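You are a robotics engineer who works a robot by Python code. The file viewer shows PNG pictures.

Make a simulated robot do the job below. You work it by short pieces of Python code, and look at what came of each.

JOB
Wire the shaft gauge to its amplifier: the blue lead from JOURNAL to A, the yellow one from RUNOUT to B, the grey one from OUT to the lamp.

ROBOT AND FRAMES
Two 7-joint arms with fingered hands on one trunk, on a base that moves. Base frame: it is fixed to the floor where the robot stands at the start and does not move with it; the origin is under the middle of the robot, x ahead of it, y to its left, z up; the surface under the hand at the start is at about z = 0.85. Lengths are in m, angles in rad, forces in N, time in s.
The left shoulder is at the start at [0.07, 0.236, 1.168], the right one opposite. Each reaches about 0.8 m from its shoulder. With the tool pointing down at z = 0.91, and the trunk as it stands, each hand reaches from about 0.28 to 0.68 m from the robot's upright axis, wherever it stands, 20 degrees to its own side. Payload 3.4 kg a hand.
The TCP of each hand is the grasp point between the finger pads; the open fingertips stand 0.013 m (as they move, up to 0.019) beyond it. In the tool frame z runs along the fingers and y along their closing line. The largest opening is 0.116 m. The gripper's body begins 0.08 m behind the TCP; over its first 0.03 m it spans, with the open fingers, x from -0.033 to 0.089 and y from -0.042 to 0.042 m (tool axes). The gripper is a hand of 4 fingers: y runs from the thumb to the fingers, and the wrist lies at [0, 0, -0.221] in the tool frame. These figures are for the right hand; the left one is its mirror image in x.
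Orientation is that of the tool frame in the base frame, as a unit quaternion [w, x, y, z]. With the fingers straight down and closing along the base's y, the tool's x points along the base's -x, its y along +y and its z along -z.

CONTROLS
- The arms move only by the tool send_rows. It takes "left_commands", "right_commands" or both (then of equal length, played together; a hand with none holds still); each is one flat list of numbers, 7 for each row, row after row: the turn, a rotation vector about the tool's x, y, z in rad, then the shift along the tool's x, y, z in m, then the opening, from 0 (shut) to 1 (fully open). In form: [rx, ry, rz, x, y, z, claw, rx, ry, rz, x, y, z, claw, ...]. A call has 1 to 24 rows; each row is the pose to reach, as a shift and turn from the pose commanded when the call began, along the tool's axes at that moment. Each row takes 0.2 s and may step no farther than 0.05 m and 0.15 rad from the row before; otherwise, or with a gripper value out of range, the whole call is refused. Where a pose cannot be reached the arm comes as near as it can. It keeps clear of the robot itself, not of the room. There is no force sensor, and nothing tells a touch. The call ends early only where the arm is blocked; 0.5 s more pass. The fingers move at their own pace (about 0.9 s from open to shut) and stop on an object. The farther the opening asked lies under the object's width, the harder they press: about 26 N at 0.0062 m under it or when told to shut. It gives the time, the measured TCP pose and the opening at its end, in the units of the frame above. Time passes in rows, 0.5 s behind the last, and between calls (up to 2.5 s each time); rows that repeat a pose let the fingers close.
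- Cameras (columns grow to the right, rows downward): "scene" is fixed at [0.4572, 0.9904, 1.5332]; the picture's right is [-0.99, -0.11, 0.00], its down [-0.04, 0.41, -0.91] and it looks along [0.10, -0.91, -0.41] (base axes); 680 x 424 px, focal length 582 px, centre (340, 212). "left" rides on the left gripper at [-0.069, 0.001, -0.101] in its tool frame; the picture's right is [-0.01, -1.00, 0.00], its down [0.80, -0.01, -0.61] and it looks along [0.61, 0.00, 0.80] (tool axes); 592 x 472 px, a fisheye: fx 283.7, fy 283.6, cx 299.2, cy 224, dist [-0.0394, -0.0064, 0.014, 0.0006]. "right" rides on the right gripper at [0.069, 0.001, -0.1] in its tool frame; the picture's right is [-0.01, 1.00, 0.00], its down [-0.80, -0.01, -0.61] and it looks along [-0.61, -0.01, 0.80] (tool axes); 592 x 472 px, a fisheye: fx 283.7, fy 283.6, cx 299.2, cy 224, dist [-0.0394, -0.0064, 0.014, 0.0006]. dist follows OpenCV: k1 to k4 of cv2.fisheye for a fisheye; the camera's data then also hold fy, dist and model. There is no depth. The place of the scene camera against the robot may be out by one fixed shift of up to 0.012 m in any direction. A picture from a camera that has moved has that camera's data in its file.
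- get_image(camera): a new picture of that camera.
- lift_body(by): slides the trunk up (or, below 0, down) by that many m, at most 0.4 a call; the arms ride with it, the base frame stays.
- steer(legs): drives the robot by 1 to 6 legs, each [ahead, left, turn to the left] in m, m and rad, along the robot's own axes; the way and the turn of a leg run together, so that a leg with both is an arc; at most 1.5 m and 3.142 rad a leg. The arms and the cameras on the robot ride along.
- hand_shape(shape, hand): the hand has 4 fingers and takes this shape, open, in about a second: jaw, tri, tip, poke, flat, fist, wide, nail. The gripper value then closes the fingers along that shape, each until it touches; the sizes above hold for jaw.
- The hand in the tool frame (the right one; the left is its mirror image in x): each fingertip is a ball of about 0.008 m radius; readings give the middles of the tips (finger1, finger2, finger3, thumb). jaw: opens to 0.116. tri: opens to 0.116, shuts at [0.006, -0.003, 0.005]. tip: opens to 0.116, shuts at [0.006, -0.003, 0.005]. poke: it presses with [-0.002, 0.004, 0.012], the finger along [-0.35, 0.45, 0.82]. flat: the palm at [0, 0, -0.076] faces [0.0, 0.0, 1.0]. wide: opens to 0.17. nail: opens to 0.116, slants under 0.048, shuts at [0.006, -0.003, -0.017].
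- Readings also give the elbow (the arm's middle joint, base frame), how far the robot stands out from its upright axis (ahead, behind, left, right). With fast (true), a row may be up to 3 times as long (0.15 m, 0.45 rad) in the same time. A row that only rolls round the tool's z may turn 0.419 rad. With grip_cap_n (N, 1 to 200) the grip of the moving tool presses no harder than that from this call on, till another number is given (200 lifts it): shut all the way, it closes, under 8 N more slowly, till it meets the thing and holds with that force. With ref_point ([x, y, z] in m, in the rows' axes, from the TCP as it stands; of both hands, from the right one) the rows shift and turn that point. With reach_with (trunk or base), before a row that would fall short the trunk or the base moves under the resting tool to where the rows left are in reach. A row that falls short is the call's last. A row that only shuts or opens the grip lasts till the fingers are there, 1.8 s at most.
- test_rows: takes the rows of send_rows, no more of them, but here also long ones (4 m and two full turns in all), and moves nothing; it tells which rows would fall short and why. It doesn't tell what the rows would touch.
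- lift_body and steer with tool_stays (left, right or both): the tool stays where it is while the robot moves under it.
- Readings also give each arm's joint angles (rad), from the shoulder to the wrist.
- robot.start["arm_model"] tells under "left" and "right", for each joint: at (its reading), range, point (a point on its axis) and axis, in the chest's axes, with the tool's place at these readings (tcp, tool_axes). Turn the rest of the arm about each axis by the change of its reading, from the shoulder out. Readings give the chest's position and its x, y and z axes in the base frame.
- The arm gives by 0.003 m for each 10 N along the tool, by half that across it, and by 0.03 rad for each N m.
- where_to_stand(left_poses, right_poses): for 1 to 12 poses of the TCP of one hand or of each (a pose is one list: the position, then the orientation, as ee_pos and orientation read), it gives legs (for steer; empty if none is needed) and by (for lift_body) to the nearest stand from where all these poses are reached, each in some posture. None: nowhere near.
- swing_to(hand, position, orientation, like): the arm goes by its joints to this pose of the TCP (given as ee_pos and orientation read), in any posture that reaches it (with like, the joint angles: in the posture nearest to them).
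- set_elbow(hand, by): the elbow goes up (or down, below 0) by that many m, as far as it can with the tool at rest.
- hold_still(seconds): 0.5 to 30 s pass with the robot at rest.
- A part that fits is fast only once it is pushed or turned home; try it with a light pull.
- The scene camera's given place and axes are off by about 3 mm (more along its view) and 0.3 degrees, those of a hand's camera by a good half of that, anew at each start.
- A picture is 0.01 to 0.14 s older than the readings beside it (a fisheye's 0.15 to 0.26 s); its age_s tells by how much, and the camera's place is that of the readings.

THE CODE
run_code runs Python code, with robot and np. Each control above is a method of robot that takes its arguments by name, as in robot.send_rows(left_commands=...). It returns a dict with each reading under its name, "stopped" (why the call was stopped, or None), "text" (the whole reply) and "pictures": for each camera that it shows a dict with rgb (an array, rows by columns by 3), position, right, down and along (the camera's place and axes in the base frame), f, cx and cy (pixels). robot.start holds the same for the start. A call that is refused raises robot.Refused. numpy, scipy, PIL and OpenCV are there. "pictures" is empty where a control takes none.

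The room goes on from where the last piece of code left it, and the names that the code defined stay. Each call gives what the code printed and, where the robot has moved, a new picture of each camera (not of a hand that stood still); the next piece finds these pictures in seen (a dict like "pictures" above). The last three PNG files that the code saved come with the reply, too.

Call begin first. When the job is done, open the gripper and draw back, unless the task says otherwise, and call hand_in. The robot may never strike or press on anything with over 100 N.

Request:
begin()

```text
The code runs in /workdir/runs/start0.
time_s: 0.0
left_ee_pos: [0.4969, 0.0239, 1.235]
left_orientation: [-0.001, 0.001, 1.0, 0.0]
left_opening: 0.1161
left_shape: jaw
left_fingertips: [[-0.019, 0.0653, 0.0052], [0.0182, 0.0657, 0.0048], [0.019, -0.0658, 0.0049], [-0.0196, -0.066, 0.0045]]
left_joint angles: [2.147, 0.026, -1.515, 0.792, -1.182, 2.009, -0.7]
left_elbow: [0.3001, 0.2145, 1.318]
right_ee_pos: [0.3872, -0.3531, 1.2065]
right_orientation: [0.0, 0.0, 1.0, 0.001]
right_opening: 0.1158
right_shape: jaw
right_fingertips: [[0.0192, 0.0662, 0.0052], [-0.0183, 0.0661, 0.0048], [-0.0194, -0.0662, 0.0044], [0.0181, -0.0654, 0.0044]]
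right_joint angles: [0.019, 2.361, 0.297, 1.703, -0.738, 1.696, 1.878]
right_elbow: [0.0924, -0.4216, 1.3684]
trunk travel left (down, up): [-0.675, 0.265]
robot x, y, heading: [-0.0006, 0.0009, -0.005]
stands out: [0.592, 0.263, 0.29, 0.498]
chest position: [0.0027, -0.0005, 1.1669]
chest axes: [[1.0, 0.0, -0.0024], [0.0, 1.0, 0.0012], [0.0024, -0.0012, 1.0]]
at 0 s; pictures: scene, right, left
```

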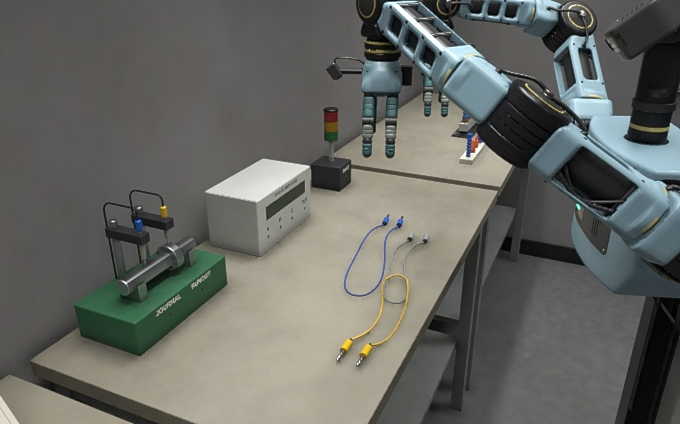

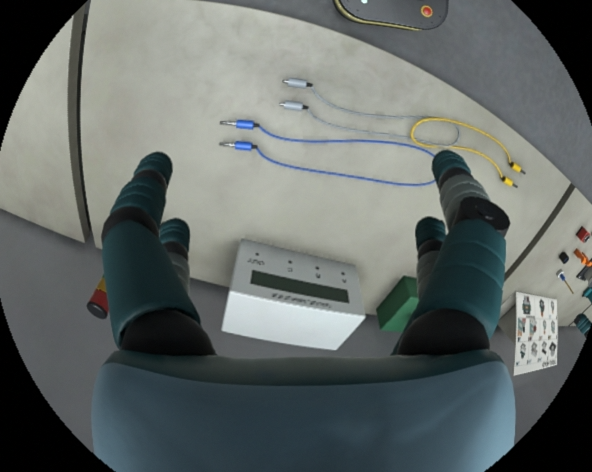

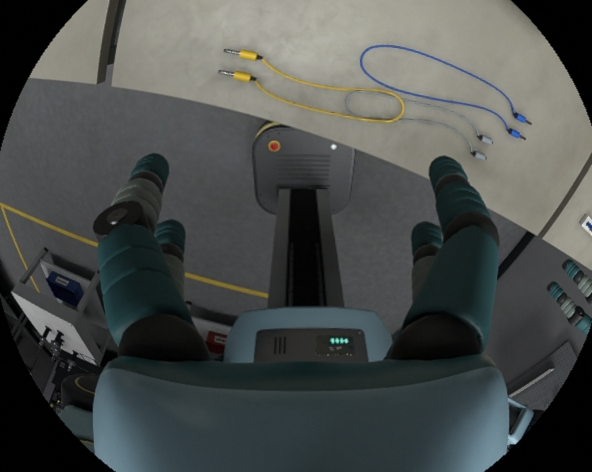

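```python
import numpy as np, cv2, json
from PIL import Image
s=robot.start
print(s.keys())
for k,v in s.items():
    if k not in('pictures','text'): print(k, v)
for c,p in s['pictures'].items():
    print(c,{k:(v if k!='rgb' else v.shape) for k,v in p.items()})
im=Image.fromarray(s['pictures']['scene']['rgb'])
im.resize((1360*3//2,848*3//2),Image.LANCZOS).save('scene_big.png')
Image.fromarray(s['pictures']['right']['rgb']).resize((592*3,472*3),Image.LANCZOS).save('r_big.png')
```

```text
dict_keys(['stopped', 'text', 'time_s', 'left_ee_pos', 'left_orientation', 'left_opening', 'left_shape', 'left_fingertips', 'left_joint angles', 'left_elbow', 'right_ee_pos', 'right_orientation', 'right_opening', 'right_shape', 'right_fingertips', 'right_joint angles', 'right_elbow', 'trunk travel left (down, up)', 'robot x, y, heading', 'stands out', 'chest position', 'chest axes', 'pictures', 'arm_model'])
stopped None
time_s 0.0
left_ee_pos [0.4969, 0.0239, 1.235]
left_orientation [-0.001, 0.001, 1.0, 0.0]
left_opening 0.1161
left_shape jaw
left_fingertips [[-0.019, 0.0653, 0.0052], [0.0182, 0.0657, 0.0048], [0.019, -0.0658, 0.0049], [-0.0196, -0.066, 0.0045]]
left_joint angles [2.147, 0.026, -1.515, 0.792, -1.182, 2.009, -0.7]
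left_elbow [0.3001, 0.2145, 1.318]
right_ee_pos [0.3872, -0.3531, 1.2065]
right_orientation [0.0, 0.0, 1.0, 0.001]
right_opening 0.1158
right_shape jaw
right_fingertips [[0.0192, 0.0662, 0.0052], [-0.0183, 0.0661, 0.0048], [-0.0194, -0.0662, 0.0044], [0.0181, -0.0654, 0.0044]]
right_joint angles [0.019, 2.361, 0.297, 1.703, -0.738, 1.696, 1.878]
right_elbow [0.0924, -0.4216, 1.3684]
trunk travel left (down, up) [-0.675, 0.265]
robot x, y, heading [-0.0006, 0.0009, -0.005]
stands out [0.592, 0.263, 0.29, 0.498]
chest position [0.0027, -0.0005, 1.1669]
chest axes [[1.0, 0.0, -0.0024], [0.0, 1.0, 0.0012], [0.0024, -0.0012, 1.0]]
arm_model {'left': {'at': [2.14693, 0.02653, -1.51495, 0.7922, -1.18089, 2.00975, -0.7004], 'range': [[-1.15192, 2.96706], [-0.40143, 2.56563], [-2.56563, 2.56563], [0.03491, 2.51327], [-2.86234, 2.86234], [-2.00713, 2.00713], [-3.00197, 3.00197]], 'point': [[0.0672, 0.1706, 0.0], [0.0672, 0.2375, 0.0], [0.1358, 0.2398, 0.0448], [0.2958, 0.2164, 0.1513], [0.3696, 0.1699, 0.2028], [0.4896, 0.0272, 0.2912], [0.4898, 0.0271, 0.2362]], 'axis': [[0.0, -1.0, 0.0012], [-0.5469, 0.001, 0.8372], [-0.8369, -0.0271, -0.5467], [0.5473, -0.0569, -0.835], [-0.5818, 0.6914, -0.4284], [0.7645, 0.6446, 0.002], [-0.004, 0.0017, 1.0]], 'slides': [False, False, False, False, False, False, False], 'tcp': [0.4905, 0.0268, 0.0698], 'tool_axes': [[-1.0, 0.0, -0.004], [0.0, 1.0, -0.0017], [0.004, -0.0017, -1.0]]}, 'right': {'at': [0.01902, 2.36161, 0.29636, 1.70327, -0.7381, 1.69716, 1.87728], 'range': [[-1.15192, 2.96706], [-0.40143, 2.56563], [-2.56563, 2.56563], [0.03491, 2.51327], [-2.86234, 2.86234], [-2.00713, 2.00713], [-3.00197, 3.00197]], 'point': [[0.0672, -0.1677, 0.0005], [0.0672, -0.2346, 0.0005], [0.0659, -0.2923, 0.0589], [0.0903, -0.4208, 0.2017], [0.1853, -0.4109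, 0.2353], [0.3804, -0.3492, 0.2621], [0.3806, -0.3493, 0.2071]], 'axis': [[0.0, -1.0, 0.0012], [-0.9998, 0.0, -0.0215], [-0.0153, -0.7024, 0.7117], [-0.3064, 0.6808, 0.6653], [0.9455, 0.2988, 0.1297], [-0.3011, 0.9536, -0.0026], [0.0043, -0.0014, -1.0]], 'slides': [False, False, False, False, False, False, False], 'tcp': [0.3813, -0.3495, 0.0407], 'tool_axes': [[-1.0, 0.0007, -0.0043], [0.0007, 1.0, -0.0013], [0.0043, -0.0014, -1.0]]}}
scene {'position': array([0.4572, 0.9904, 1.5332]), 'right': array([-0.9941, -0.1084,  0.    ]), 'down': array([-0.0443,  0.4066, -0.9125]), 'along': array([ 0.0989, -0.9072, -0.409 ]), 'f': 582.5, 'cx': 340.0, 'cy': 212.0, 'age_s': 0.101, 'rgb': (424, 680, 3)}
right {'position': array([ 0.3183, -0.3536,  1.3075]), 'right': array([ 9.5e-03,  1.0e+00, -1.0e-04]), 'down': array([ 0.7945, -0.0075,  0.6072]), 'along': array([ 0.6072, -0.0058, -0.7945]), 'f': 283.7, 'cx': 299.2, 'cy': 224.0, 'fy': 283.6, 'dist': array([-0.0394, -0.0064,  0.014 ,  0.0006]), 'model': 'fisheye', 'age_s': 0.177, 'rgb': (472, 592, 3)}
left {'position': array([0.5644, 0.0254, 1.3373]), 'right': array([ 0.0101, -1.    , -0.0014]), 'down': array([-0.7954, -0.0089,  0.6061]), 'along': array([-0.6061, -0.005 , -0.7954]), 'f': 283.7, 'cx': 299.2, 'cy': 224.0, 'fy': 283.6, 'dist': array([-0.0394, -0.0064,  0.014 ,  0.0006]), 'model': 'fisheye', 'age_s': 0.225, 'rgb': (472, 592, 3)}
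at 0 s; pictures: r_big.png
```

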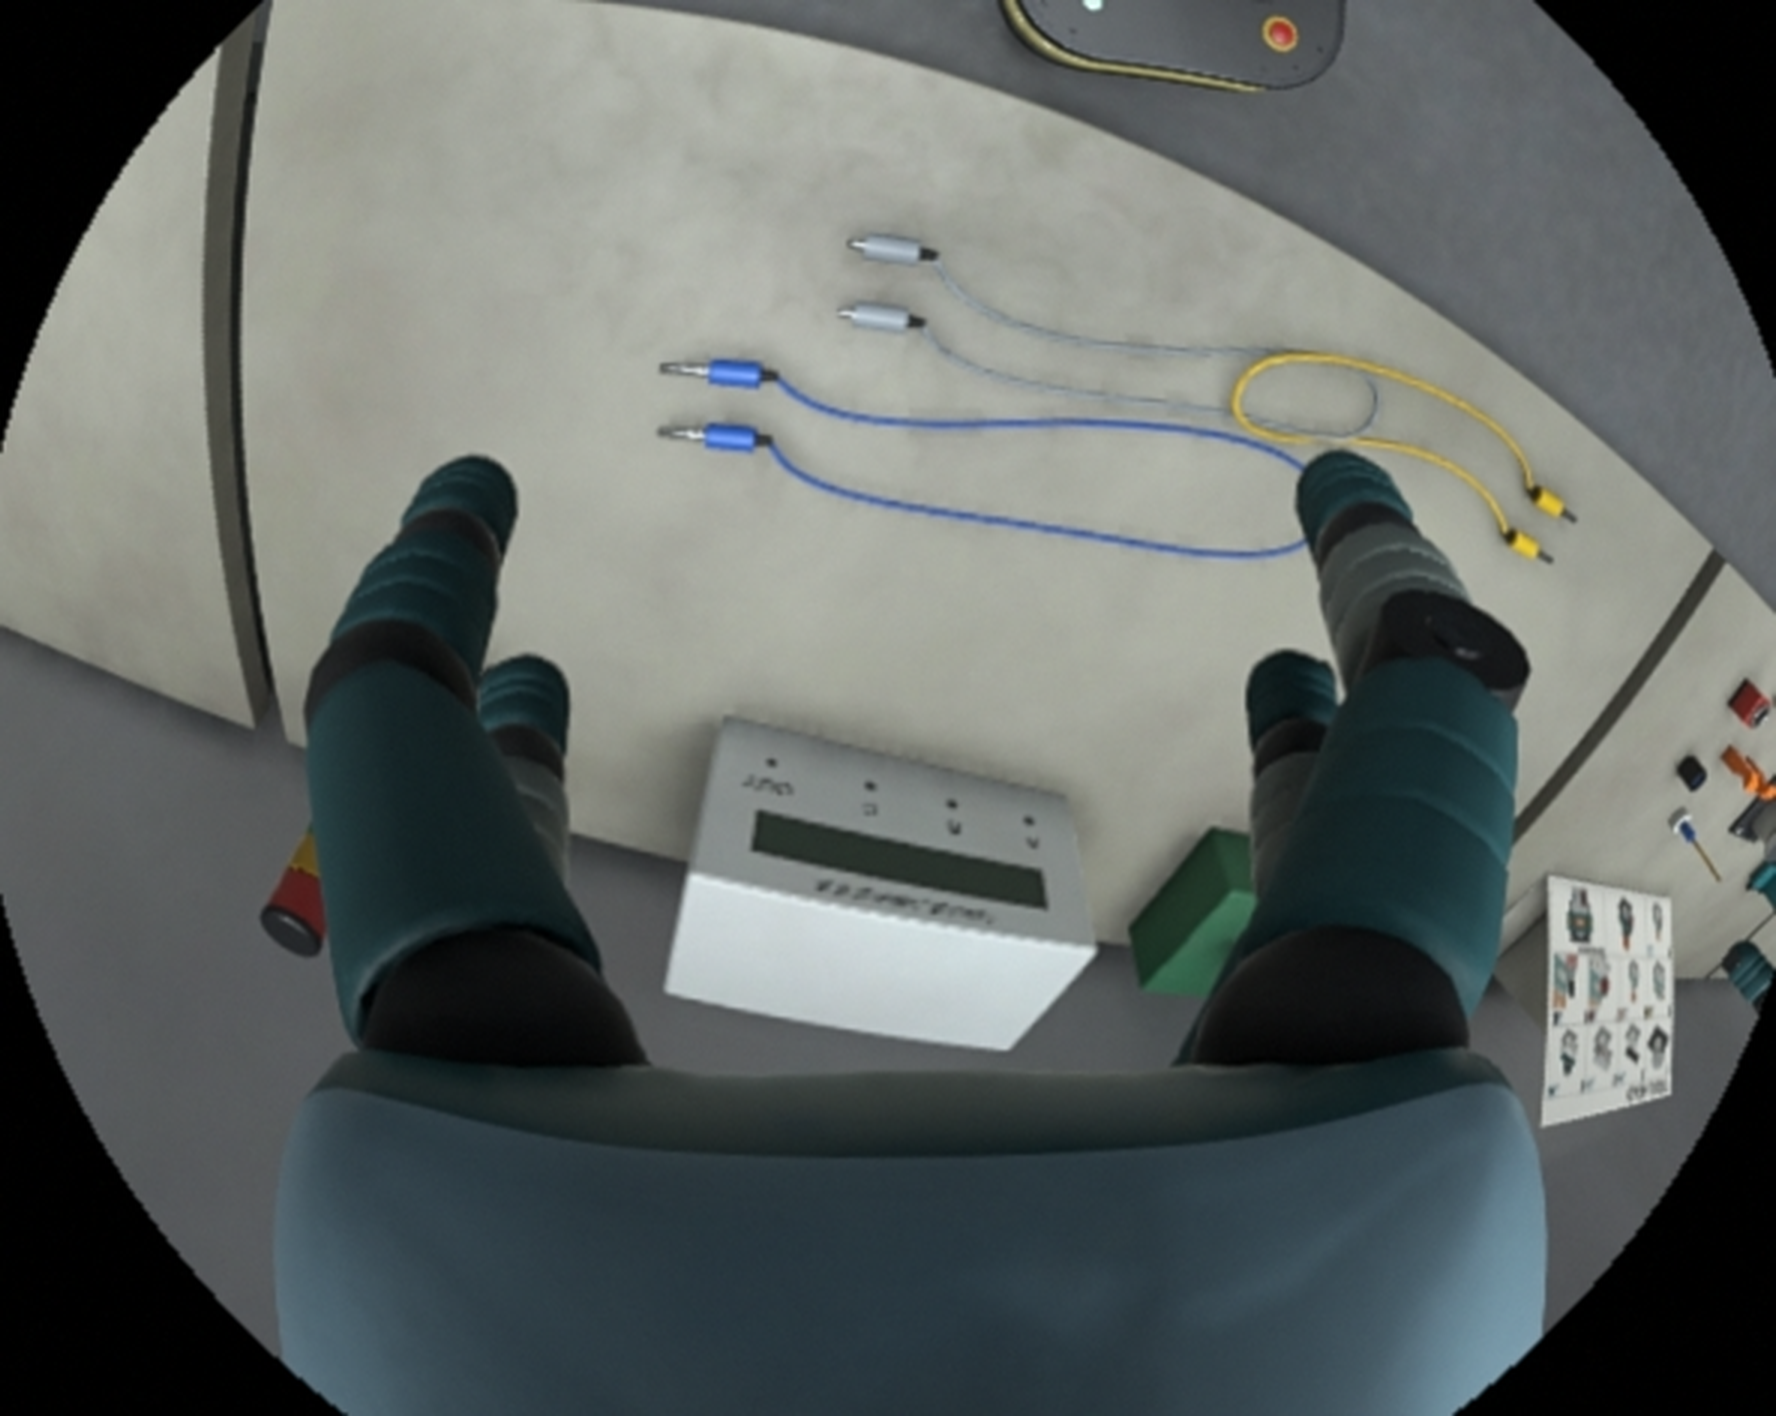

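```python
from scipy.spatial.transform import Rotation as Rot
def ray(p,u,v):
    if p.get('model')=='fisheye':
        K=np.array([[p['f'],0,p['cx']],[0,p['fy'],p['cy']],[0,0,1.]])
        x=(u-p['cx'])/p['f']; y=(v-p['cy'])/p['fy']
        td=np.hypot(x,y); th=td; k=p['dist']
        for i in range(20):
            f=th*(1+k[0]*th**2+k[1]*th**4+k[2]*th**6+k[3]*th**8)-td
            df=1+3*k[0]*th**2+5*k[1]*th**4+7*k[2]*th**6+9*k[3]*th**8
            th-=f/df
        d=np.array([np.sin(th)*x/max(td,1e-9),np.sin(th)*y/max(td,1e-9),np.cos(th)])
    else:
        d=np.array([(u-p['cx'])/p['f'],(v-p['cy'])/p['f'],1.]); d/=np.linalg.norm(d)
    w=d[0]*np.array(p['right'])+d[1]*np.array(p['down'])+d[2]*np.array(p['along'])
    return np.array(p['position'],float),w/np.linalg.norm(w)
def proj(p,X):
    d=np.array(X,float)-p['position']
    x,y,z=d@p['right'],d@p['down'],d@p['along']
    if p.get('model')=='fisheye':
        r=np.hypot(x,y); th=np.arctan2(r,z); k=p['dist']
        td=th*(1+k[0]*th**2+k[1]*th**4+k[2]*th**6+k[3]*th**8)
        return np.array([p['cx']+p['f']*td*x/max(r,1e-9),p['cy']+p['fy']*td*y/max(r,1e-9)])
    return np.array([p['cx']+p['f']*x/z,p['cy']+p['f']*y/z])
def onz(p,u,v,z):
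    o,d=ray(p,u,v); return o+d*(z-o[2])/d[2]
def tri(obs):
    A=np.zeros((3,3));b=np.zeros(3)
    for p,u,v in obs:
        o,d=ray(p,u,v); M=np.eye(3)-np.outer(d,d); A+=M;b+=M@o
    X=np.linalg.solve(A,b)
    return X,[np.round(proj(p,X)-[u,v],1).tolist() for p,u,v in obs]
def crop(p,u0,v0,u1,v1,sc,name,grid=True,marks=()):
    rgb=p['rgb'] if isinstance(p,dict) else p
    a=rgb[v0:v1,u0:u1]
    a=cv2.resize(a,None,fx=sc,fy=sc,interpolation=cv2.INTER_CUBIC).copy()
    if grid:
        st=10 if (u1-u0)<=160 else (20 if (u1-u0)<=340 else 50)
        for u in range((u0//st+1)*st,u1,st):
            x=int((u-u0+.5)*sc); cv2.line(a,(x,0),(x,8),(255,0,0),1); cv2.putText(a,str(u),(x-12,20),0,0.38,(255,0,0),1)
        for v in range((v0//st+1)*st,v1,st):
            y=int((v-v0+.5)*sc); cv2.line(a,(0,y),(8,y),(255,0,0),1); cv2.putText(a,str(v),(10,y+4),0,0.38,(255,0,0),1)
    for m in marks:
        cv2.drawMarker(a,(int(round((m[0]-u0+.5)*sc)),int(round((m[1]-v0+.5)*sc))),(255,0,255),cv2.MARKER_CROSS,12,1)
    Image.fromarray(a).save(name)
S0=s['pictures']
crop(S0['scene'],60,170,260,370,5,'a.png')
crop(S0['scene'],190,90,370,270,5,'b.png')
crop(S0['scene'],310,195,460,380,5,'c.png')
```

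```text
at 0 s; pictures: a.png, b.png, c.png
```

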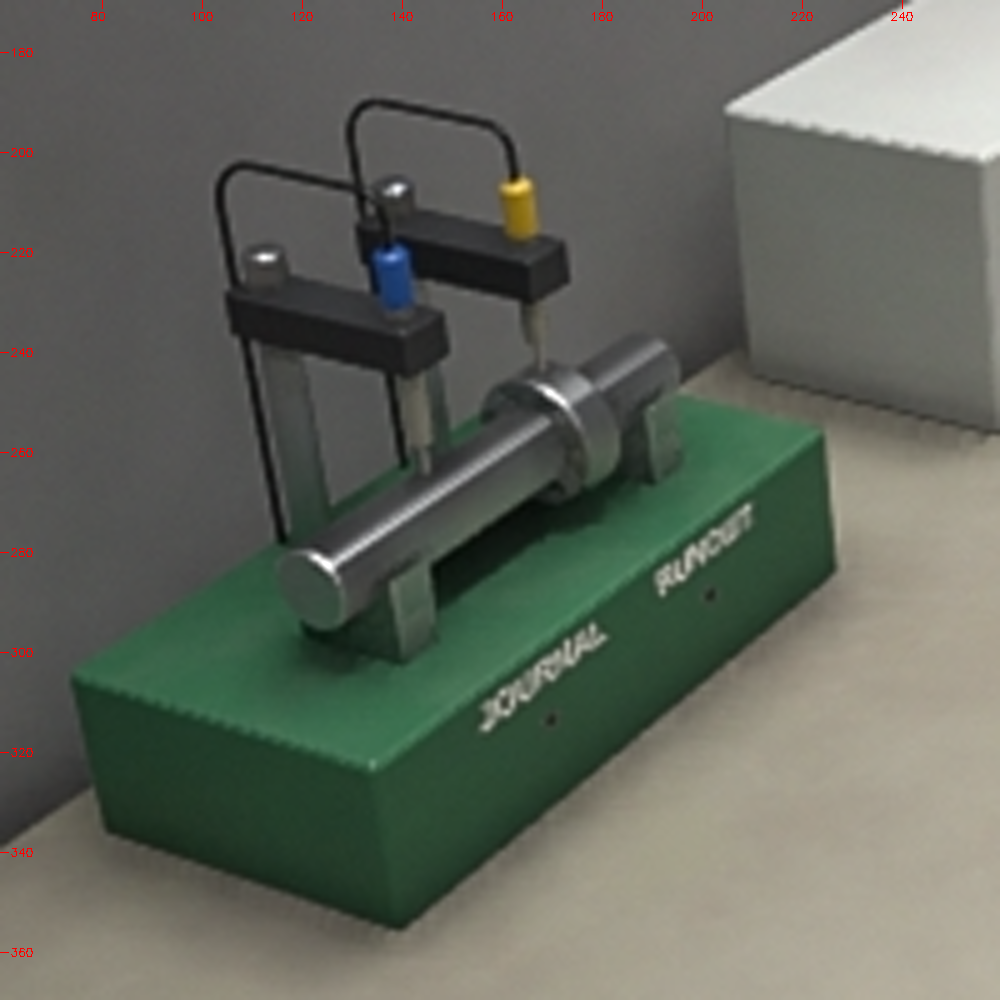

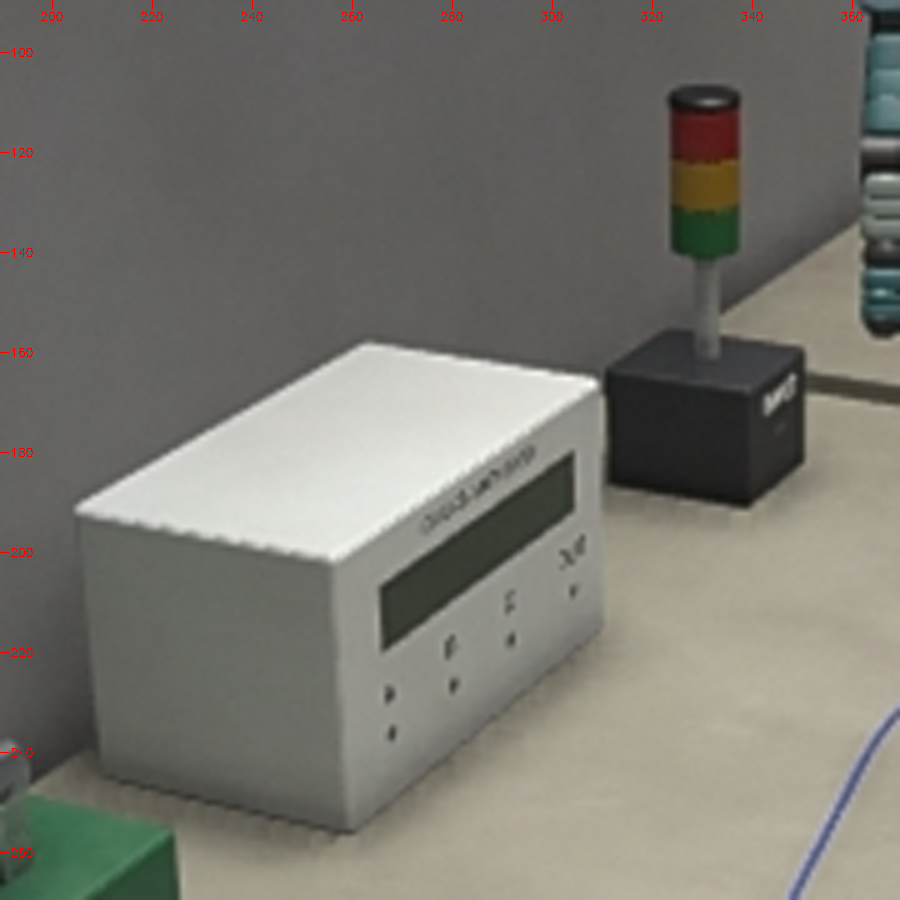

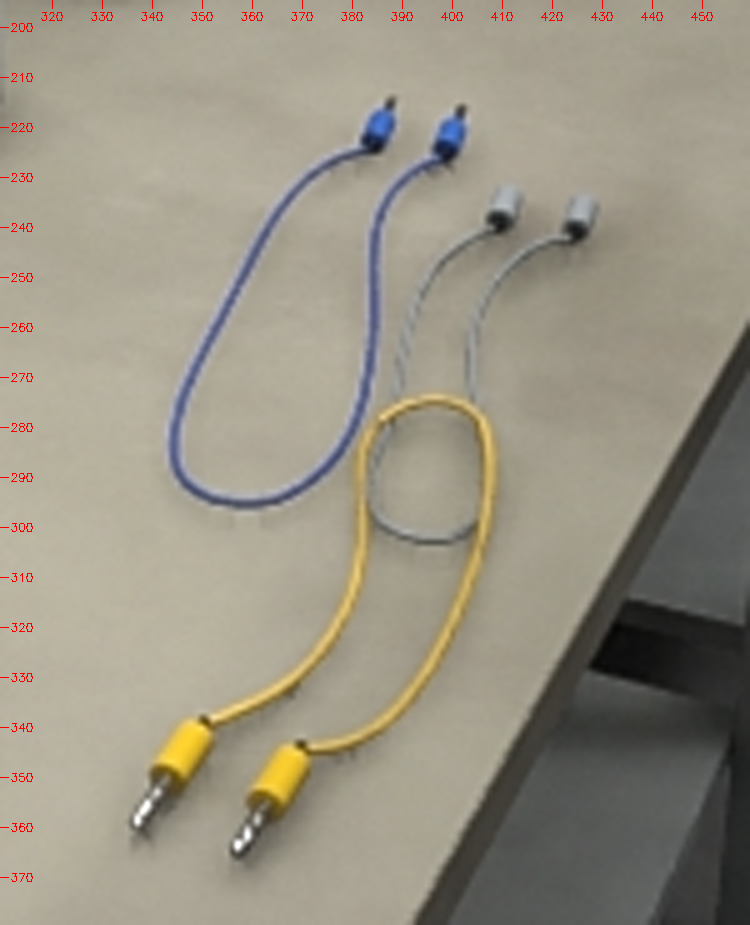

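```python
sc,rc,lc=S0['scene'],S0['right'],S0['left']
np.set_printoptions(precision=4,suppress=True)
print('blue1 body',tri([(sc,385.5,220),(rc,243.3,145.3),(lc,514,133)]))
print('blue2 body',tri([(sc,399.5,221.5),(rc,244.7,124),(lc,520,117)]))
print('blue1 body',tri([(sc,385.5,220),(rc,243.3,145.3),(lc,520,117)]))
print('blue2 body',tri([(sc,399.5,221.5),(rc,244.7,124),(lc,514,133)]))
print('grey1',tri([(sc,410.5,235.5),(rc,293,105.5),(lc,486,139)]))
print('grey2',tri([(sc,426,237.5),(rc,296.5,82.5),(lc,479,155)]))
print('yel1',tri([(sc,346,345.5),(rc,508,181.5),(lc,248,55)]))
print('yel2',tri([(sc,365.5,350.5),(rc,516,167),(lc,242,76)]))
for n,a,b in [('A',(268,236),(342.8,273.3)),('B',(280.2,226.6),(317,267.7)),('C',(291.8,217.3),(289.7,261.7)),('OUT',(304.3,207.8),(256.7,254))]:
    print(n,tri([(sc,*a),(rc,*b)]))
for n,uv in [('amp fl',(260,255.5)),('amp fr',(310,215)),('amp bl',(210,243.5)),('g fl',(139.5,355)),('g fr',(226.5,283.5)),('g bl',(81,335.5)),('lamp fl',(339,190.5)),('lamp fr',(350.5,181.5)),('lamp bl',(311.5,186.5)),('edge',(393,380)),('edge',(460,259)),('edge',(495,192))]:
    print(n,onz(sc,*uv,0.85))
```

```text
blue1 body (array([ 0.4766, -0.4373,  0.8742]), [[4.9, -0.6], [5.4, -5.3], [5.4, -7.4]])
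blue2 body (array([ 0.4666, -0.4511,  0.8553]), [[-5.5, 2.3], [-2.7, 7.2], [-2.7, 10.8]])
blue1 body (array([ 0.4912, -0.4487,  0.863 ]), [[-0.5, 1.2], [0.6, 0.7], [1.2, 1.7]])
blue2 body (array([ 0.4525, -0.4425,  0.8634]), [[-0.3, 1.2], [0.8, 0.5], [1.4, 1.3]])
grey1 (array([ 0.4239, -0.3635,  0.8624]), [[-0.6, 1.0], [0.6, 0.4], [1.1, 1.5]])
grey2 (array([ 0.385 , -0.3572,  0.8617]), [[-0.8, 1.1], [0.8, 0.0], [1.3, 1.5]])
yel1 (array([0.5438, 0.1074, 0.8629]), [[-0.8, 0.2], [0.4, -0.0], [0.7, 0.6]])
yel2 (array([0.5068, 0.1185, 0.8626]), [[-0.9, 0.4], [0.4, 0.2], [0.8, 0.9]])
A (array([ 0.7711, -0.2635,  0.894 ]), [[0.3, 0.3], [-0.1, 0.4]])
B (array([ 0.7523, -0.3203,  0.8935]), [[0.3, 0.3], [-0.1, 0.4]])
C (array([ 0.7329, -0.3773,  0.8943]), [[0.3, 0.3], [-0.1, 0.5]])
OUT (array([ 0.7109, -0.4436,  0.8939]), [[0.2, 0.2], [-0.1, 0.3]])
amp fl [ 0.7896 -0.2438  0.85  ]
amp fr [ 0.7047 -0.4951  0.85  ]
amp bl [ 0.9317 -0.293   0.85  ]
g fl [0.9215 0.1593 0.85  ]
g fr [ 0.8338 -0.1061  0.85  ]
g bl [1.0599 0.114  0.85  ]
lamp fl [ 0.6433 -0.688   0.85  ]
lamp fr [ 0.6148 -0.7694  0.85  ]
lamp bl [ 0.7339 -0.7122  0.85  ]
edge [0.4528 0.1775 0.85  ]
edge [ 0.3022 -0.279   0.85  ]
edge [ 0.1603 -0.7281  0.85  ]
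at 0 s; pictures: none, as the robot has not moved
```

```python
def show(r,h='right'):
    print('t',r['time_s'],'stop',r['stopped'],h,r[h+'_ee_pos'],r[h+'_orientation'],'open',r[h+'_opening'],r[h+'_fingertips'])
r=robot.hand_shape(shape='tri',hand='right');show(r)
for c in (0.5,0.3,0.15):
    r=robot.send_rows(right_commands=[0,0,0,0,0,0,c]*2);show(r)
print(r['text'])
print(r['pictures'].keys())
```

```text
t 0.9 stop None right [0.3874, -0.3534, 1.2067] [-0.001, 0.0, 1.0, 0.001] open 0.1158 [[0.0192, 0.0662, 0.0052], [-0.0183, 0.0661, 0.0048], [-0.0194, -0.0662, 0.0044], [0.0181, -0.0654, 0.0044]]
t 3.7 stop None right [0.3866, -0.3511, 1.2069] [-0.001, 0.0, 1.0, 0.001] open 0.0572 [[0.0186, 0.0365, 0.0055], [-0.0189, 0.0364, 0.0048], [-0.0192, -0.0373, 0.0046], [0.0191, -0.0377, 0.0037]]
t 5.0 stop None right [0.3867, -0.3515, 1.207] [-0.001, 0.0, 1.0, 0.001] open 0.0338 [[0.0195, 0.0252, 0.0051], [-0.0186, 0.025, 0.0055], [-0.019, -0.0256, 0.0047], [0.0185, -0.0247, 0.0038]]
t 6.5 stop None right [0.3867, -0.3515, 1.207] [-0.001, 0.0, 1.0, 0.001] open 0.0159 [[0.0185, 0.0158, 0.0051], [-0.0191, 0.0163, 0.0047], [-0.0195, -0.0158, 0.0046], [0.0192, -0.0173, 0.005]]
time_s: 6.5
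left_ee_pos: [0.4968, 0.0238, 1.2354]
left_orientation: [-0.001, 0.001, 1.0, 0.0]
left_opening: 0.1161
left_shape: jaw
left_fingertips: [[-0.019, 0.0653, 0.0052], [0.0182, 0.0657, 0.0048], [0.019, -0.0658, 0.0049], [-0.0196, -0.066, 0.0045]]
left_joint angles: [2.149, 0.023, -1.515, 0.787, -1.182, 2.012, -0.702]
left_elbow: [0.3001, 0.2118, 1.3199]
right_ee_pos: [0.3867, -0.3515, 1.207]
right_orientation: [-0.001, 0.0, 1.0, 0.001]
right_opening: 0.0159
right_shape: tri
right_fingertips: [[0.0185, 0.0158, 0.0051], [-0.0191, 0.0163, 0.0047], [-0.0195, -0.0158, 0.0046], [0.0192, -0.0173, 0.005]]
right_joint angles: [0.023, 2.363, 0.297, 1.705, -0.735, 1.7, 1.88]
right_elbow: [0.0924, -0.423, 1.3702]
right joints allow a turn about the tool's z of: [1.222, -5.061]
trunk travel left (down, up): [-0.675, 0.265]
robot x, y, heading: [-0.0006, 0.0009, -0.005]
stands out: [0.592, 0.263, 0.29, 0.498]
chest position: [0.0027, -0.0005, 1.1669]
chest axes: [[1.0, 0.0, -0.0024], [0.0, 1.0, 0.0012], [0.0024, -0.0012, 1.0]]
dict_keys([])
at 6 s; pictures: scene, right
```

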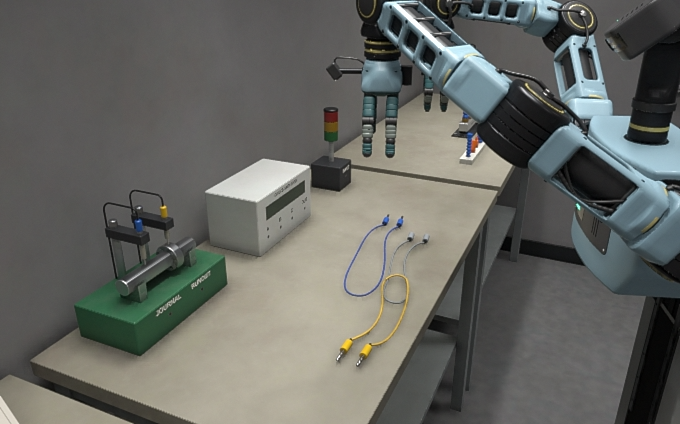

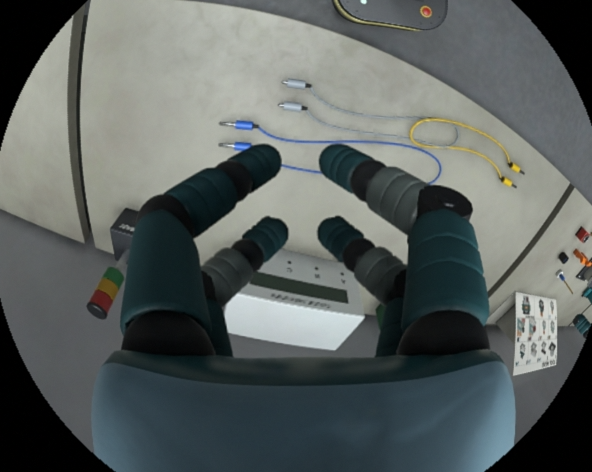

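```python
r=robot.send_rows(right_commands=[0,0,0,0,0,0,0]*2);show(r)
r=robot.hand_shape(shape='tip',hand='right');show(r)
for c in (0.3,0.12,0):
    r=robot.send_rows(right_commands=[0,0,0,0,0,0,c]*2);show(r)
g=robot.get_image(camera='right'); crop(g['pictures']['right'],100,80,500,380,2,'a.png')
r=robot.hand_shape(shape='nail',hand='right');show(r)
for c in (0.5,0.4,0.3,0.2,0.12,0,0.12):
    r=robot.send_rows(right_commands=[0,0,0,0,0,0,c]*2);show(r)
```

```text
t 7.8 stop None right [0.3867, -0.3515, 1.207] [-0.001, 0.0, 1.0, 0.001] open 0.0002 [[0.0189, 0.0057, 0.0045], [-0.0187, 0.005, 0.0038], [-0.0196, -0.0055, 0.0043], [0.0188, -0.0021, 0.0041]]
t 8.8 stop None right [0.3867, -0.3515, 1.207] [-0.001, 0.0, 1.0, 0.001] open 0.1144 [[0.0194, 0.062, 0.0063], [-0.0188, 0.0607, 0.0061], [-0.0194, -0.0604, 0.0063], [0.0193, -0.0604, 0.0075]]
t 10.8 stop None right [0.3867, -0.3515, 1.207] [-0.001, 0.0, 1.0, 0.001] open 0.0349 [[0.0187, 0.0254, 0.0045], [-0.0189, 0.0251, 0.0047], [-0.0194, -0.0249, 0.0049], [0.0187, -0.0256, 0.005]]
t 12.2 stop None right [0.3867, -0.3515, 1.207] [-0.001, 0.0, 1.0, 0.001] open 0.0137 [[0.019, 0.0137, 0.0045], [-0.0191, 0.014, 0.0041], [-0.0188, -0.0143, 0.0046], [0.0197, -0.0149, 0.0047]]
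t 13.6 stop None right [0.3867, -0.3515, 1.207] [-0.001, 0.0, 1.0, 0.001] open 0.0 [[0.0182, 0.0045, 0.0037], [-0.0191, 0.0053, 0.004], [-0.0186, -0.0048, 0.0036], [0.0188, -0.0046, 0.0035]]
t 14.4 stop None right [0.3867, -0.3515, 1.2071] [-0.001, 0.0, 1.0, 0.001] open 0.1146 [[0.02, 0.0588, 0.0073], [-0.0186, 0.0593, 0.0069], [-0.0182, -0.0594, 0.0075], [0.0188, -0.0594, 0.0078]]
t 16.4 stop None right [0.3867, -0.3515, 1.207] [-0.001, 0.0, 1.0, 0.001] open 0.0573 [[0.0194, 0.0322, -0.0076], [-0.0183, 0.0317, -0.0077], [-0.0194, -0.0322, -0.0074], [0.0191, -0.0348, -0.008]]
t 17.6 stop None right [0.3867, -0.3515, 1.207] [-0.001, 0.0, 1.0, 0.001] open 0.0467 [[0.0185, 0.0266, -0.014], [-0.0191, 0.0266, -0.0138], [-0.0187, -0.0269, -0.0136], [0.018, -0.0279, -0.0138]]
t 18.8 stop None right [0.3867, -0.3515, 1.207] [-0.001, 0.0, 1.0, 0.001] open 0.0329 [[0.0189, 0.0247, -0.0168], [-0.0187, 0.0248, -0.0171], [-0.0196, -0.0253, -0.0172], [0.0188, -0.0247, -0.0167]]
t 19.9 stop None right [0.3867, -0.3515, 1.207] [-0.001, 0.0, 1.0, 0.001] open 0.0235 [[0.0189, 0.0194, -0.0176], [-0.0188, 0.0194, -0.0176], [-0.019, -0.0196, -0.0179], [0.0193, -0.0185, -0.0181]]
t 21.1 stop None right [0.3867, -0.3515, 1.207] [-0.001, 0.0, 1.0, 0.001] open 0.0138 [[0.0192, 0.0147, -0.0179], [-0.0191, 0.0156, -0.0166], [-0.0194, -0.0145, -0.017], [0.0186, -0.0145, -0.0182]]
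t 22.4 stop None right [0.3867, -0.3515, 1.207] [-0.001, 0.0, 1.0, 0.001] open 0.0 [[0.0195, 0.005, -0.0193], [-0.0195, 0.0057, -0.0181], [-0.0193, -0.0047, -0.0183], [0.0193, -0.0044, -0.0189]]
t 23.6 stop None right [0.3867, -0.3515, 1.207] [-0.001, 0.0, 1.0, 0.001] open 0.0131 [[0.0191, 0.0142, -0.0169], [-0.019, 0.0154, -0.0168], [-0.019, -0.0155, -0.0172], [0.0183, -0.0152, -0.0174]]
at 24 s; pictures: scene, a.png
```

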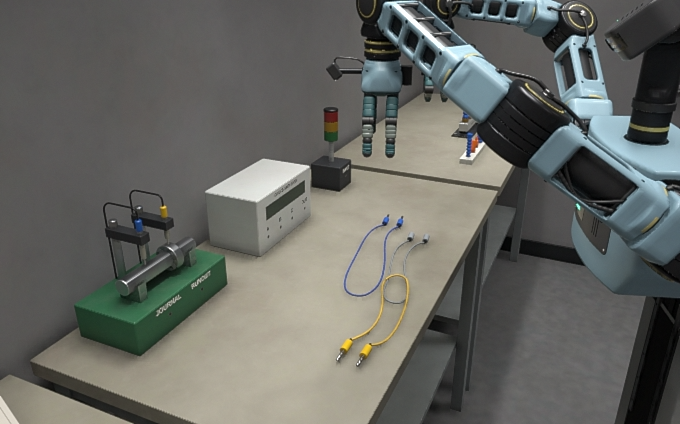

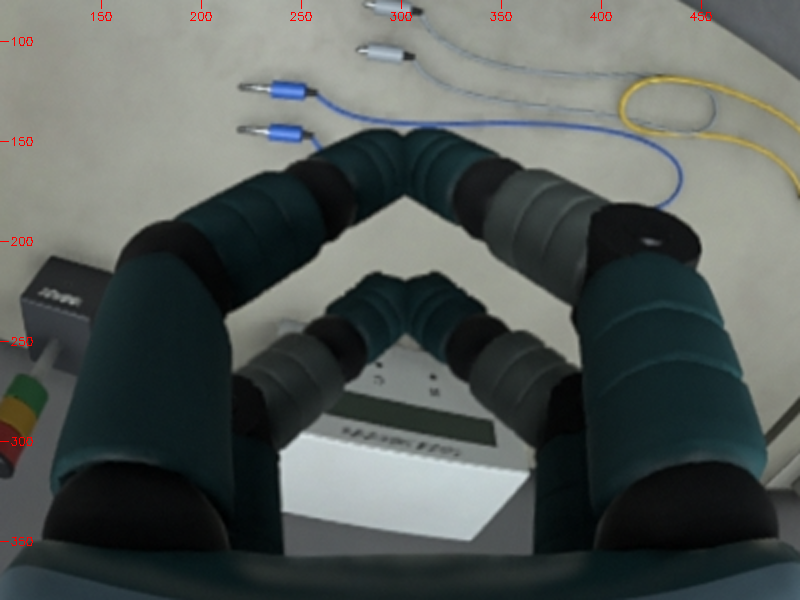

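```python
print('red',tri([(rc,426.7,11.3),(lc,274,146)]))
print('white',tri([(rc,364.3,1),(lc,333.5,146.5)]))
crop(lc,220,100,400,240,5,'a.png')
crop(sc,380,170,680,424,3,'b.png')
crop(sc,315,0,455,170,5,'c.png')
```

```text
red (array([0.1361, 0.1248, 0.2436]), [[0.5, -0.4], [0.3, -0.6]])
white (array([ 0.1378, -0.1202,  0.2447]), [[0.5, -0.5], [0.4, -0.6]])
at 24 s; pictures: a.png, b.png, c.png
```

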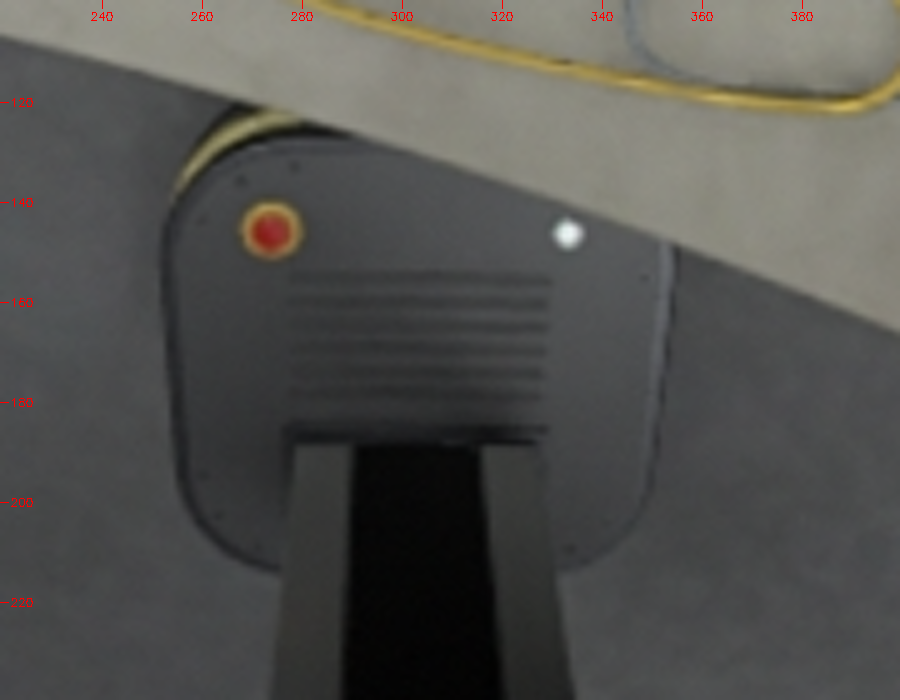

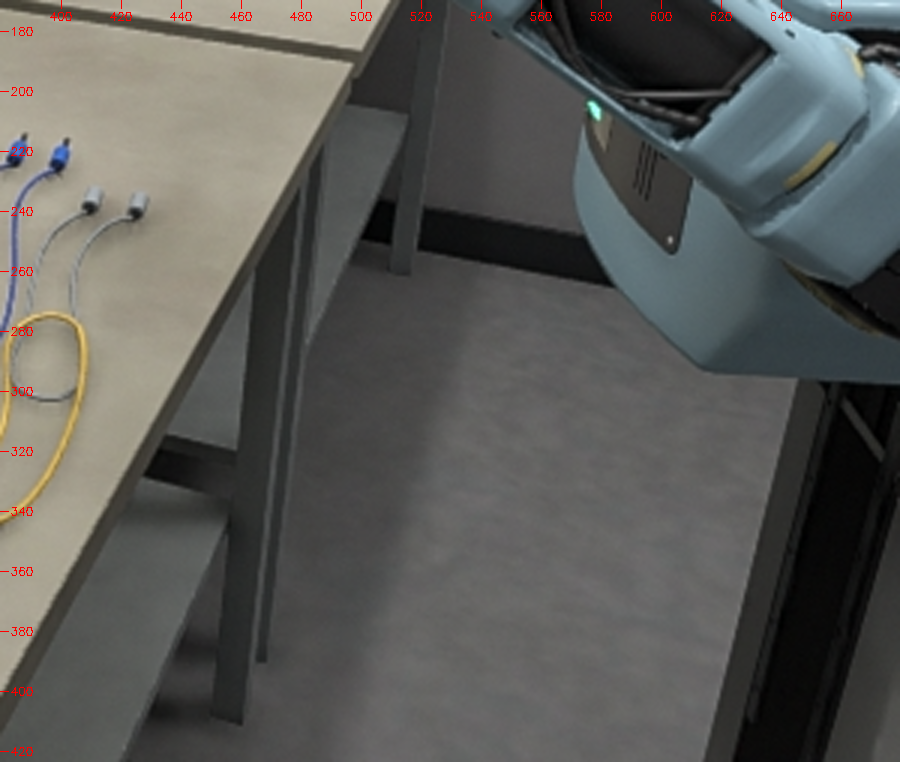

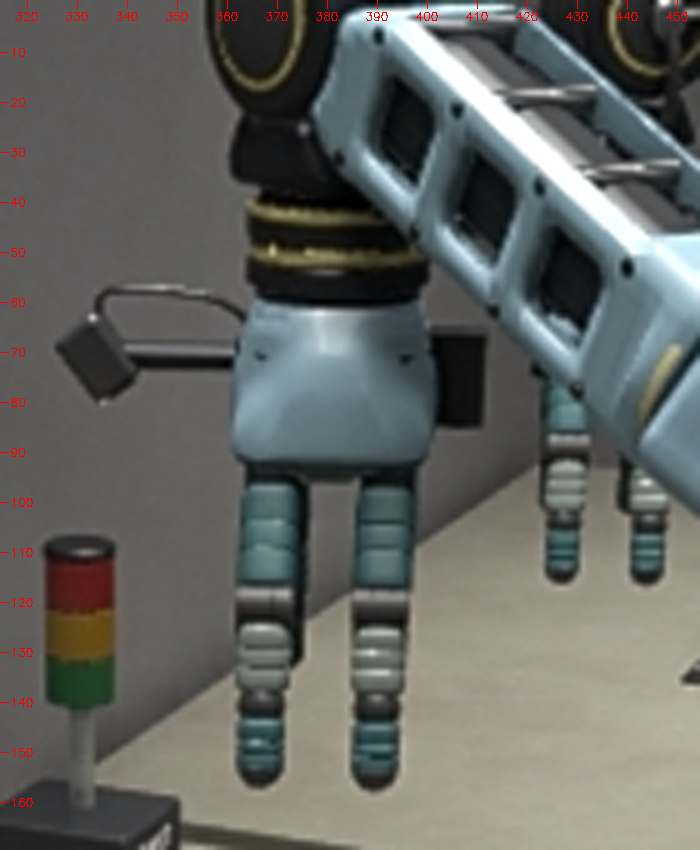

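```python
ang=np.radians(-18.3)
N=np.array([np.cos(ang),np.sin(ang),0]);T=np.array([-np.sin(ang),np.cos(ang),0]);Z=np.array([0,0,1.])
def nt(X): return np.array([X@N,X@T,X[2]])
def W(n,t,z): return n*N+t*T+z*Z
def onn(p,u,v,n):
    o,d=ray(p,u,v); return o+d*(n-o@N)/(d@N)
print('leg',nt(onz(sc,460,411,0)),nt(onz(sc,450,409,0)))
print('edge',[nt(onz(sc,*uv,0.852)) for uv in[(393,380),(460,259),(495,192),(30,362)]])
print('base front', onz(lc,285,127,0.23),onz(lc,275,121,0.1),onz(rc,400,29,0.1), 'side',onz(lc,252,150,0.23))
for n,uv in [('amp fl',(260,255.5)),('amp fr',(310,215)),('amp bl',(210,243.5)),('g fl',(139.5,355)),('g fr',(226.5,283.5)),('g bl',(81,335.5)),('lamp fl',(339,190.5)),('lamp fr',(350.5,181.5)),('lamp bl',(311.5,186.5))]:
    print(n,nt(onz(sc,*uv,0.852)))
print('amp top',nt(onn(sc,256,201.5,0.82)),nt(onn(sc,309,166,0.82)))
print('g top',nt(onn(sc,134,322.5,0.82)),nt(onn(sc,224,256,0.82)),'J',nt(onn(sc,169.7,313.3,0.82)),'R',nt(onn(sc,201.5,288.3,0.82)))
print('lamp',nt(onn(sc,339,167,0.82)),nt(onn(sc,345.3,175.5,0.82)))
for n,X in dict(b1=[0.4912,-0.4487,0.863],b2=[0.4525,-0.4425,0.863],g1=[0.4239,-0.3635,0.8624],g2=[0.385,-0.3572,0.86],y1=[0.5438,0.1074,0.8629],y2=[0.5068,0.1185,0.8626],A=[0.7711,-0.2635,0.894],B=[0.7523,-0.3203,0.8935],OUT=[0.7109,-0.4436,0.8939]).items(): print(n,nt(np.array(X)))
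```

```text
leg [ 0.4068 -0.5938 -0.    ] [ 0.4426 -0.5886  0.    ]
edge [array([0.3734, 0.313 , 0.852 ]), array([ 0.3738, -0.1663,  0.852 ]), array([ 0.3801, -0.6359,  0.852 ]), array([0.9897, 0.5406, 0.852 ])]
base front [0.2125 0.0808 0.23  ] [0.2007 0.1319 0.1   ] [0.2241 0.0665 0.1   ] side [0.1113 0.2217 0.23  ]
amp fl [0.8241 0.0196 0.852 ]
amp fr [ 0.8225 -0.2449  0.852 ]
amp bl [0.9741 0.0175 0.852 ]
g fl [0.8228 0.4425 0.852 ]
g fr [0.8228 0.1638 0.852 ]
g bl [0.9681 0.443  0.852 ]
lamp fl [ 0.8247 -0.4467  0.852 ]
lamp fr [ 0.8232 -0.5327  0.852 ]
lamp bl [ 0.9181 -0.4412  0.852 ]
amp top [0.82   0.0282 0.9999] [ 0.82   -0.241   1.0002]
g top [0.82   0.4447 0.9262] [0.82   0.1674 0.9244] J [0.82   0.3541 0.8901] R [0.82   0.2531 0.8902]
lamp [ 0.82   -0.4365  0.9336] [ 0.82   -0.4839  0.8899]
b1 [ 0.6072 -0.2718  0.863 ]
b2 [ 0.5686 -0.278   0.863 ]
g1 [ 0.5166 -0.212   0.8624]
g2 [ 0.4777 -0.2182  0.86  ]
y1 [0.4826 0.2727 0.8629]
y2 [0.444  0.2716 0.8626]
A [ 0.8148 -0.0081  0.894 ]
B [ 0.8148 -0.0679  0.8935]
OUT [ 0.8142 -0.1979  0.8939]
at 24 s; pictures: none, as the robot has not moved
```

```python
ST={'r':r}
def upd(r):
    ST['r']=r
    if r.get('stopped'): print('STOPPED:',r['stopped'])
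    return r
def pose(h,r=None):
    r=r or ST['r']; q=r[h+'_orientation']
    return np.array(r[h+'_ee_pos'],float),Rot.from_quat([q[1],q[2],q[3],q[0]]).as_matrix()
def quat(R):
    q=Rot.from_matrix(R).as_quat(); return [float(q[3]),float(q[0]),float(q[1]),float(q[2])]
def ori(h,psi,th=0,roll=0):
    # psi: heading in the table frame (deg), th: fingers tilted forward (deg), roll about the heading
    a=ang+np.radians(psi);t=np.radians(th)
    f=np.array([np.cos(a),np.sin(a),0]);l=np.array([-np.sin(a),np.cos(a),0])
    z=np.sin(t)*f-np.cos(t)*Z; x=np.cos(t)*f+np.sin(t)*Z
    R=np.column_stack([-x,l,z]) if h=='right' else np.column_stack([x,-l,z])
    return Rot.from_rotvec(np.radians(roll)*f).as_matrix()@R
CL={'left':1.0,'right':0.12}
def mkrows(h,P,R,c,step=0.035,rstep=0.11,nmin=1):
    p0,R0=pose(h)
    d=R0.T@(np.array(P)-p0); rv=Rot.from_matrix(R0.T@R).as_rotvec()
    n=max(nmin,int(np.ceil(np.linalg.norm(d)/step)),int(np.ceil(np.linalg.norm(rv)/rstep)))
    return [list(rv*(i+1)/n)+list(d*(i+1)/n)+[c] for i in range(n)]
def flat(rows): return [float(x) for r_ in rows for x in r_]
def goto(h,P=None,R=None,c=None,step=0.035,rstep=0.11,nmin=1,**kw):
    p0,R0=pose(h)
    P=p0 if P is None else np.array(P,float); R=R0 if R is None else R
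    if c is not None: CL[h]=c
    for it in range(6):
        rows=mkrows(h,P,R,CL[h],step,rstep,nmin)
        r=upd(robot.send_rows(**{h+'_commands':flat(rows[:24])},**kw))
        if r['stopped'] or len(rows)<=24: break
    p1,R1=pose(h)
    print(h,'at',nt(p1),'err mm',np.round(1000*nt(p1-P),1),'rot err deg',np.round(np.degrees(Rot.from_matrix(R1@R.T).magnitude()),2),'open',r[h+'_opening'])
    return r
def test(h,P,R):
    rows=mkrows(h,P,R,CL[h],0.1,0.2)
    t=robot.test_rows(**{h+'_commands':flat(rows[:24])}); print(t['text'])
def basepose():
    x,y,hd=ST['r']['robot x, y, heading']; return np.array([x,y,0]),hd
def drive(n,t,psi=0,**kw):
    b,hd=basepose(); d=W(n,t,0)-b; dh=ang+np.radians(psi)-hd
    legs=[]
    if abs(dh)>0.004: legs.append([0,0,float(dh)]); hd=hd+dh
    legs.append([float(d[0]*np.cos(hd)+d[1]*np.sin(hd)),float(-d[0]*np.sin(hd)+d[1]*np.cos(hd)),0])
    r=upd(robot.steer(legs=legs,**kw)); b,hd=basepose()
    print('base',nt(b),np.degrees(hd-ang),r['stands out'])
    return r
def pic(cam):
    g=robot.get_image(camera=cam); p=g['pictures'][cam]
    if 'left_ee_pos' in g: ST['r']=g
    if cam!='scene': p['tcp'],p['R']=pose(cam)
    return p
print(g.keys())
r=drive(0.10,-0.05)
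print(r['text'])
```

```text
dict_keys(['stopped', 'text', 'taken', 'pictures'])
base [ 0.0998 -0.0508  0.    ] 0.3091252328921509 [0.591, 0.263, 0.29, 0.497]
time_s: 26.6
left_ee_pos: [0.5601, -0.2107, 1.2362]
left_orientation: [-0.001, 0.156, 0.988, 0.001]
left_opening: 0.1161
left_shape: jaw
left_fingertips: [[-0.019, 0.0653, 0.0052], [0.0182, 0.0657, 0.0048], [0.019, -0.0658, 0.0049], [-0.0196, -0.066, 0.0045]]
left_joint angles: [2.147, 0.024, -1.515, 0.787, -1.182, 2.011, -0.702]
left_elbow: [0.4284, 0.0309, 1.3173]
right_ee_pos: [0.3395, -0.5318, 1.2067]
right_orientation: [0.0, 0.157, 0.988, 0.001]
right_opening: 0.0132
right_shape: nail
right_fingertips: [[0.0191, 0.0142, -0.0169], [-0.019, 0.0154, -0.0168], [-0.019, -0.0155, -0.0172], [0.0183, -0.0152, -0.0174]]
right_joint angles: [0.023, 2.363, 0.297, 1.705, -0.735, 1.7, 1.88]
right_elbow: [0.0371, -0.5107, 1.3688]
trunk travel left (down, up): [-0.675, 0.265]
robot x, y, heading: [0.0788, -0.0796, -0.314]
stands out: [0.591, 0.263, 0.29, 0.497]
chest position: [0.0825, -0.0814, 1.1682]
chest axes: [[0.9511, -0.3089, -0.0018], [0.3089, 0.9511, 0.0009], [0.0014, -0.0014, 1.0]]
at 27 s; pictures: scene, right, left
```

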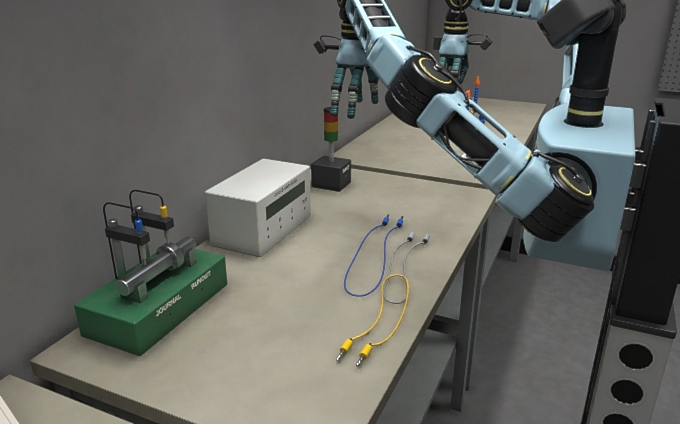

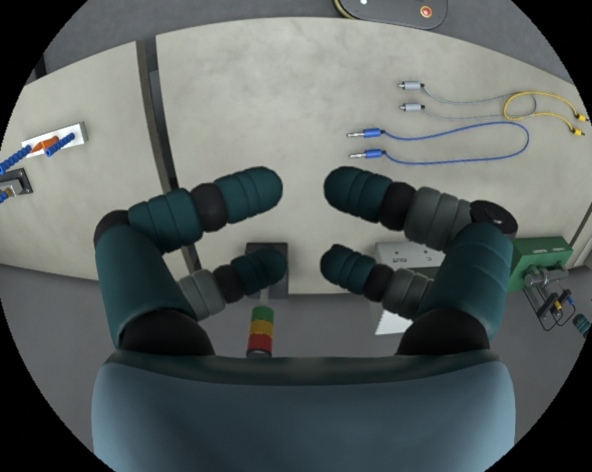

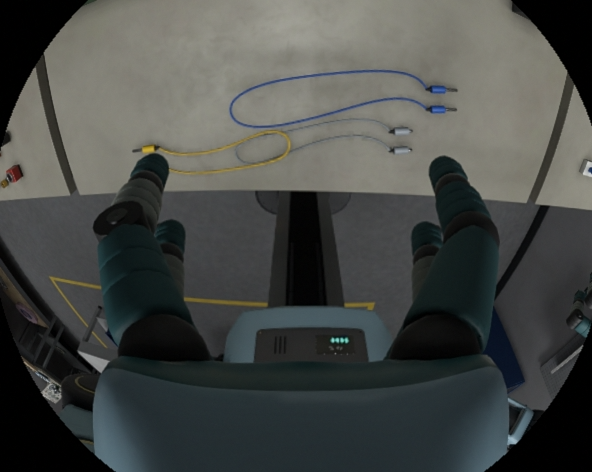

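```python
def pic(cam):
    p=robot.get_image(camera=cam)['pictures'][cam]
    if cam!='scene': p['tcp'],p['R']=pose(cam)
    return p
r=upd(robot.hand_shape(shape='jaw',hand='right')); CL['right']=1.0
goto('left',W(0.55,0.15,1.18),ori('left',-100))
goto('right',W(0.55,-0.28,0.97),ori('right',0))
P1=pic('right')
goto('right',W(0.575,-0.28,0.905),ori('right',0))
P2=pic('right')
crop(P2,170,40,430,260,4,'a.png')
print(ST['r']['text'])
```

```text
left at [0.5469 0.1512 1.18  ] err mm [-3.1  1.2  0. ] rot err deg 0.35 open 0.1161
right at [ 0.5513 -0.2796  0.9703] err mm [1.3 0.4 0.3] rot err deg 0.27 open 0.1155
right at [ 0.5735 -0.2817  0.9051] err mm [-1.5 -1.7  0.1] rot err deg 0.34 open 0.1155
time_s: 34.9
left_ee_pos: [0.5641, -0.0266, 1.1805]
left_orientation: [-0.001, -0.511, 0.86, 0.0]
left_opening: 0.1161
left_shape: jaw
left_fingertips: [[-0.019, 0.0653, 0.0052], [0.0182, 0.0657, 0.0048], [0.019, -0.0658, 0.0049], [-0.0196, -0.066, 0.0045]]
left_joint angles: [2.365, 0.75, -1.874, 1.614, -0.99, 1.801, 0.66]
left_elbow: [0.4226, 0.2339, 1.3201]
right_ee_pos: [0.4561, -0.4475, 0.9051]
right_orientation: [-0.002, 0.161, 0.987, -0.001]
right_opening: 0.1155
right_shape: jaw
right_fingertips: [[0.019, 0.0661, 0.0038], [-0.0185, 0.0652, 0.0044], [-0.0199, -0.0664, 0.005], [0.0188, -0.0658, 0.0044]]
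right_joint angles: [-0.918, 2.471, 0.593, 1.819, -1.14, 0.99, 2.346]
right_elbow: [0.2075, -0.5367, 1.2855]
right joints allow a turn about the tool's z of: [0.698, -5.411]
trunk travel left (down, up): [-0.675, 0.265]
robot x, y, heading: [0.0788, -0.0796, -0.314]
stands out: [0.524, 0.263, 0.475, 0.471]
chest position: [0.083, -0.0811, 1.1673]
chest axes: [[0.9511, -0.309, -0.0027], [0.309, 0.9511, 0.0001], [0.0025, -0.0009, 1.0]]
at 35 s; pictures: scene, right, left, a.png
```

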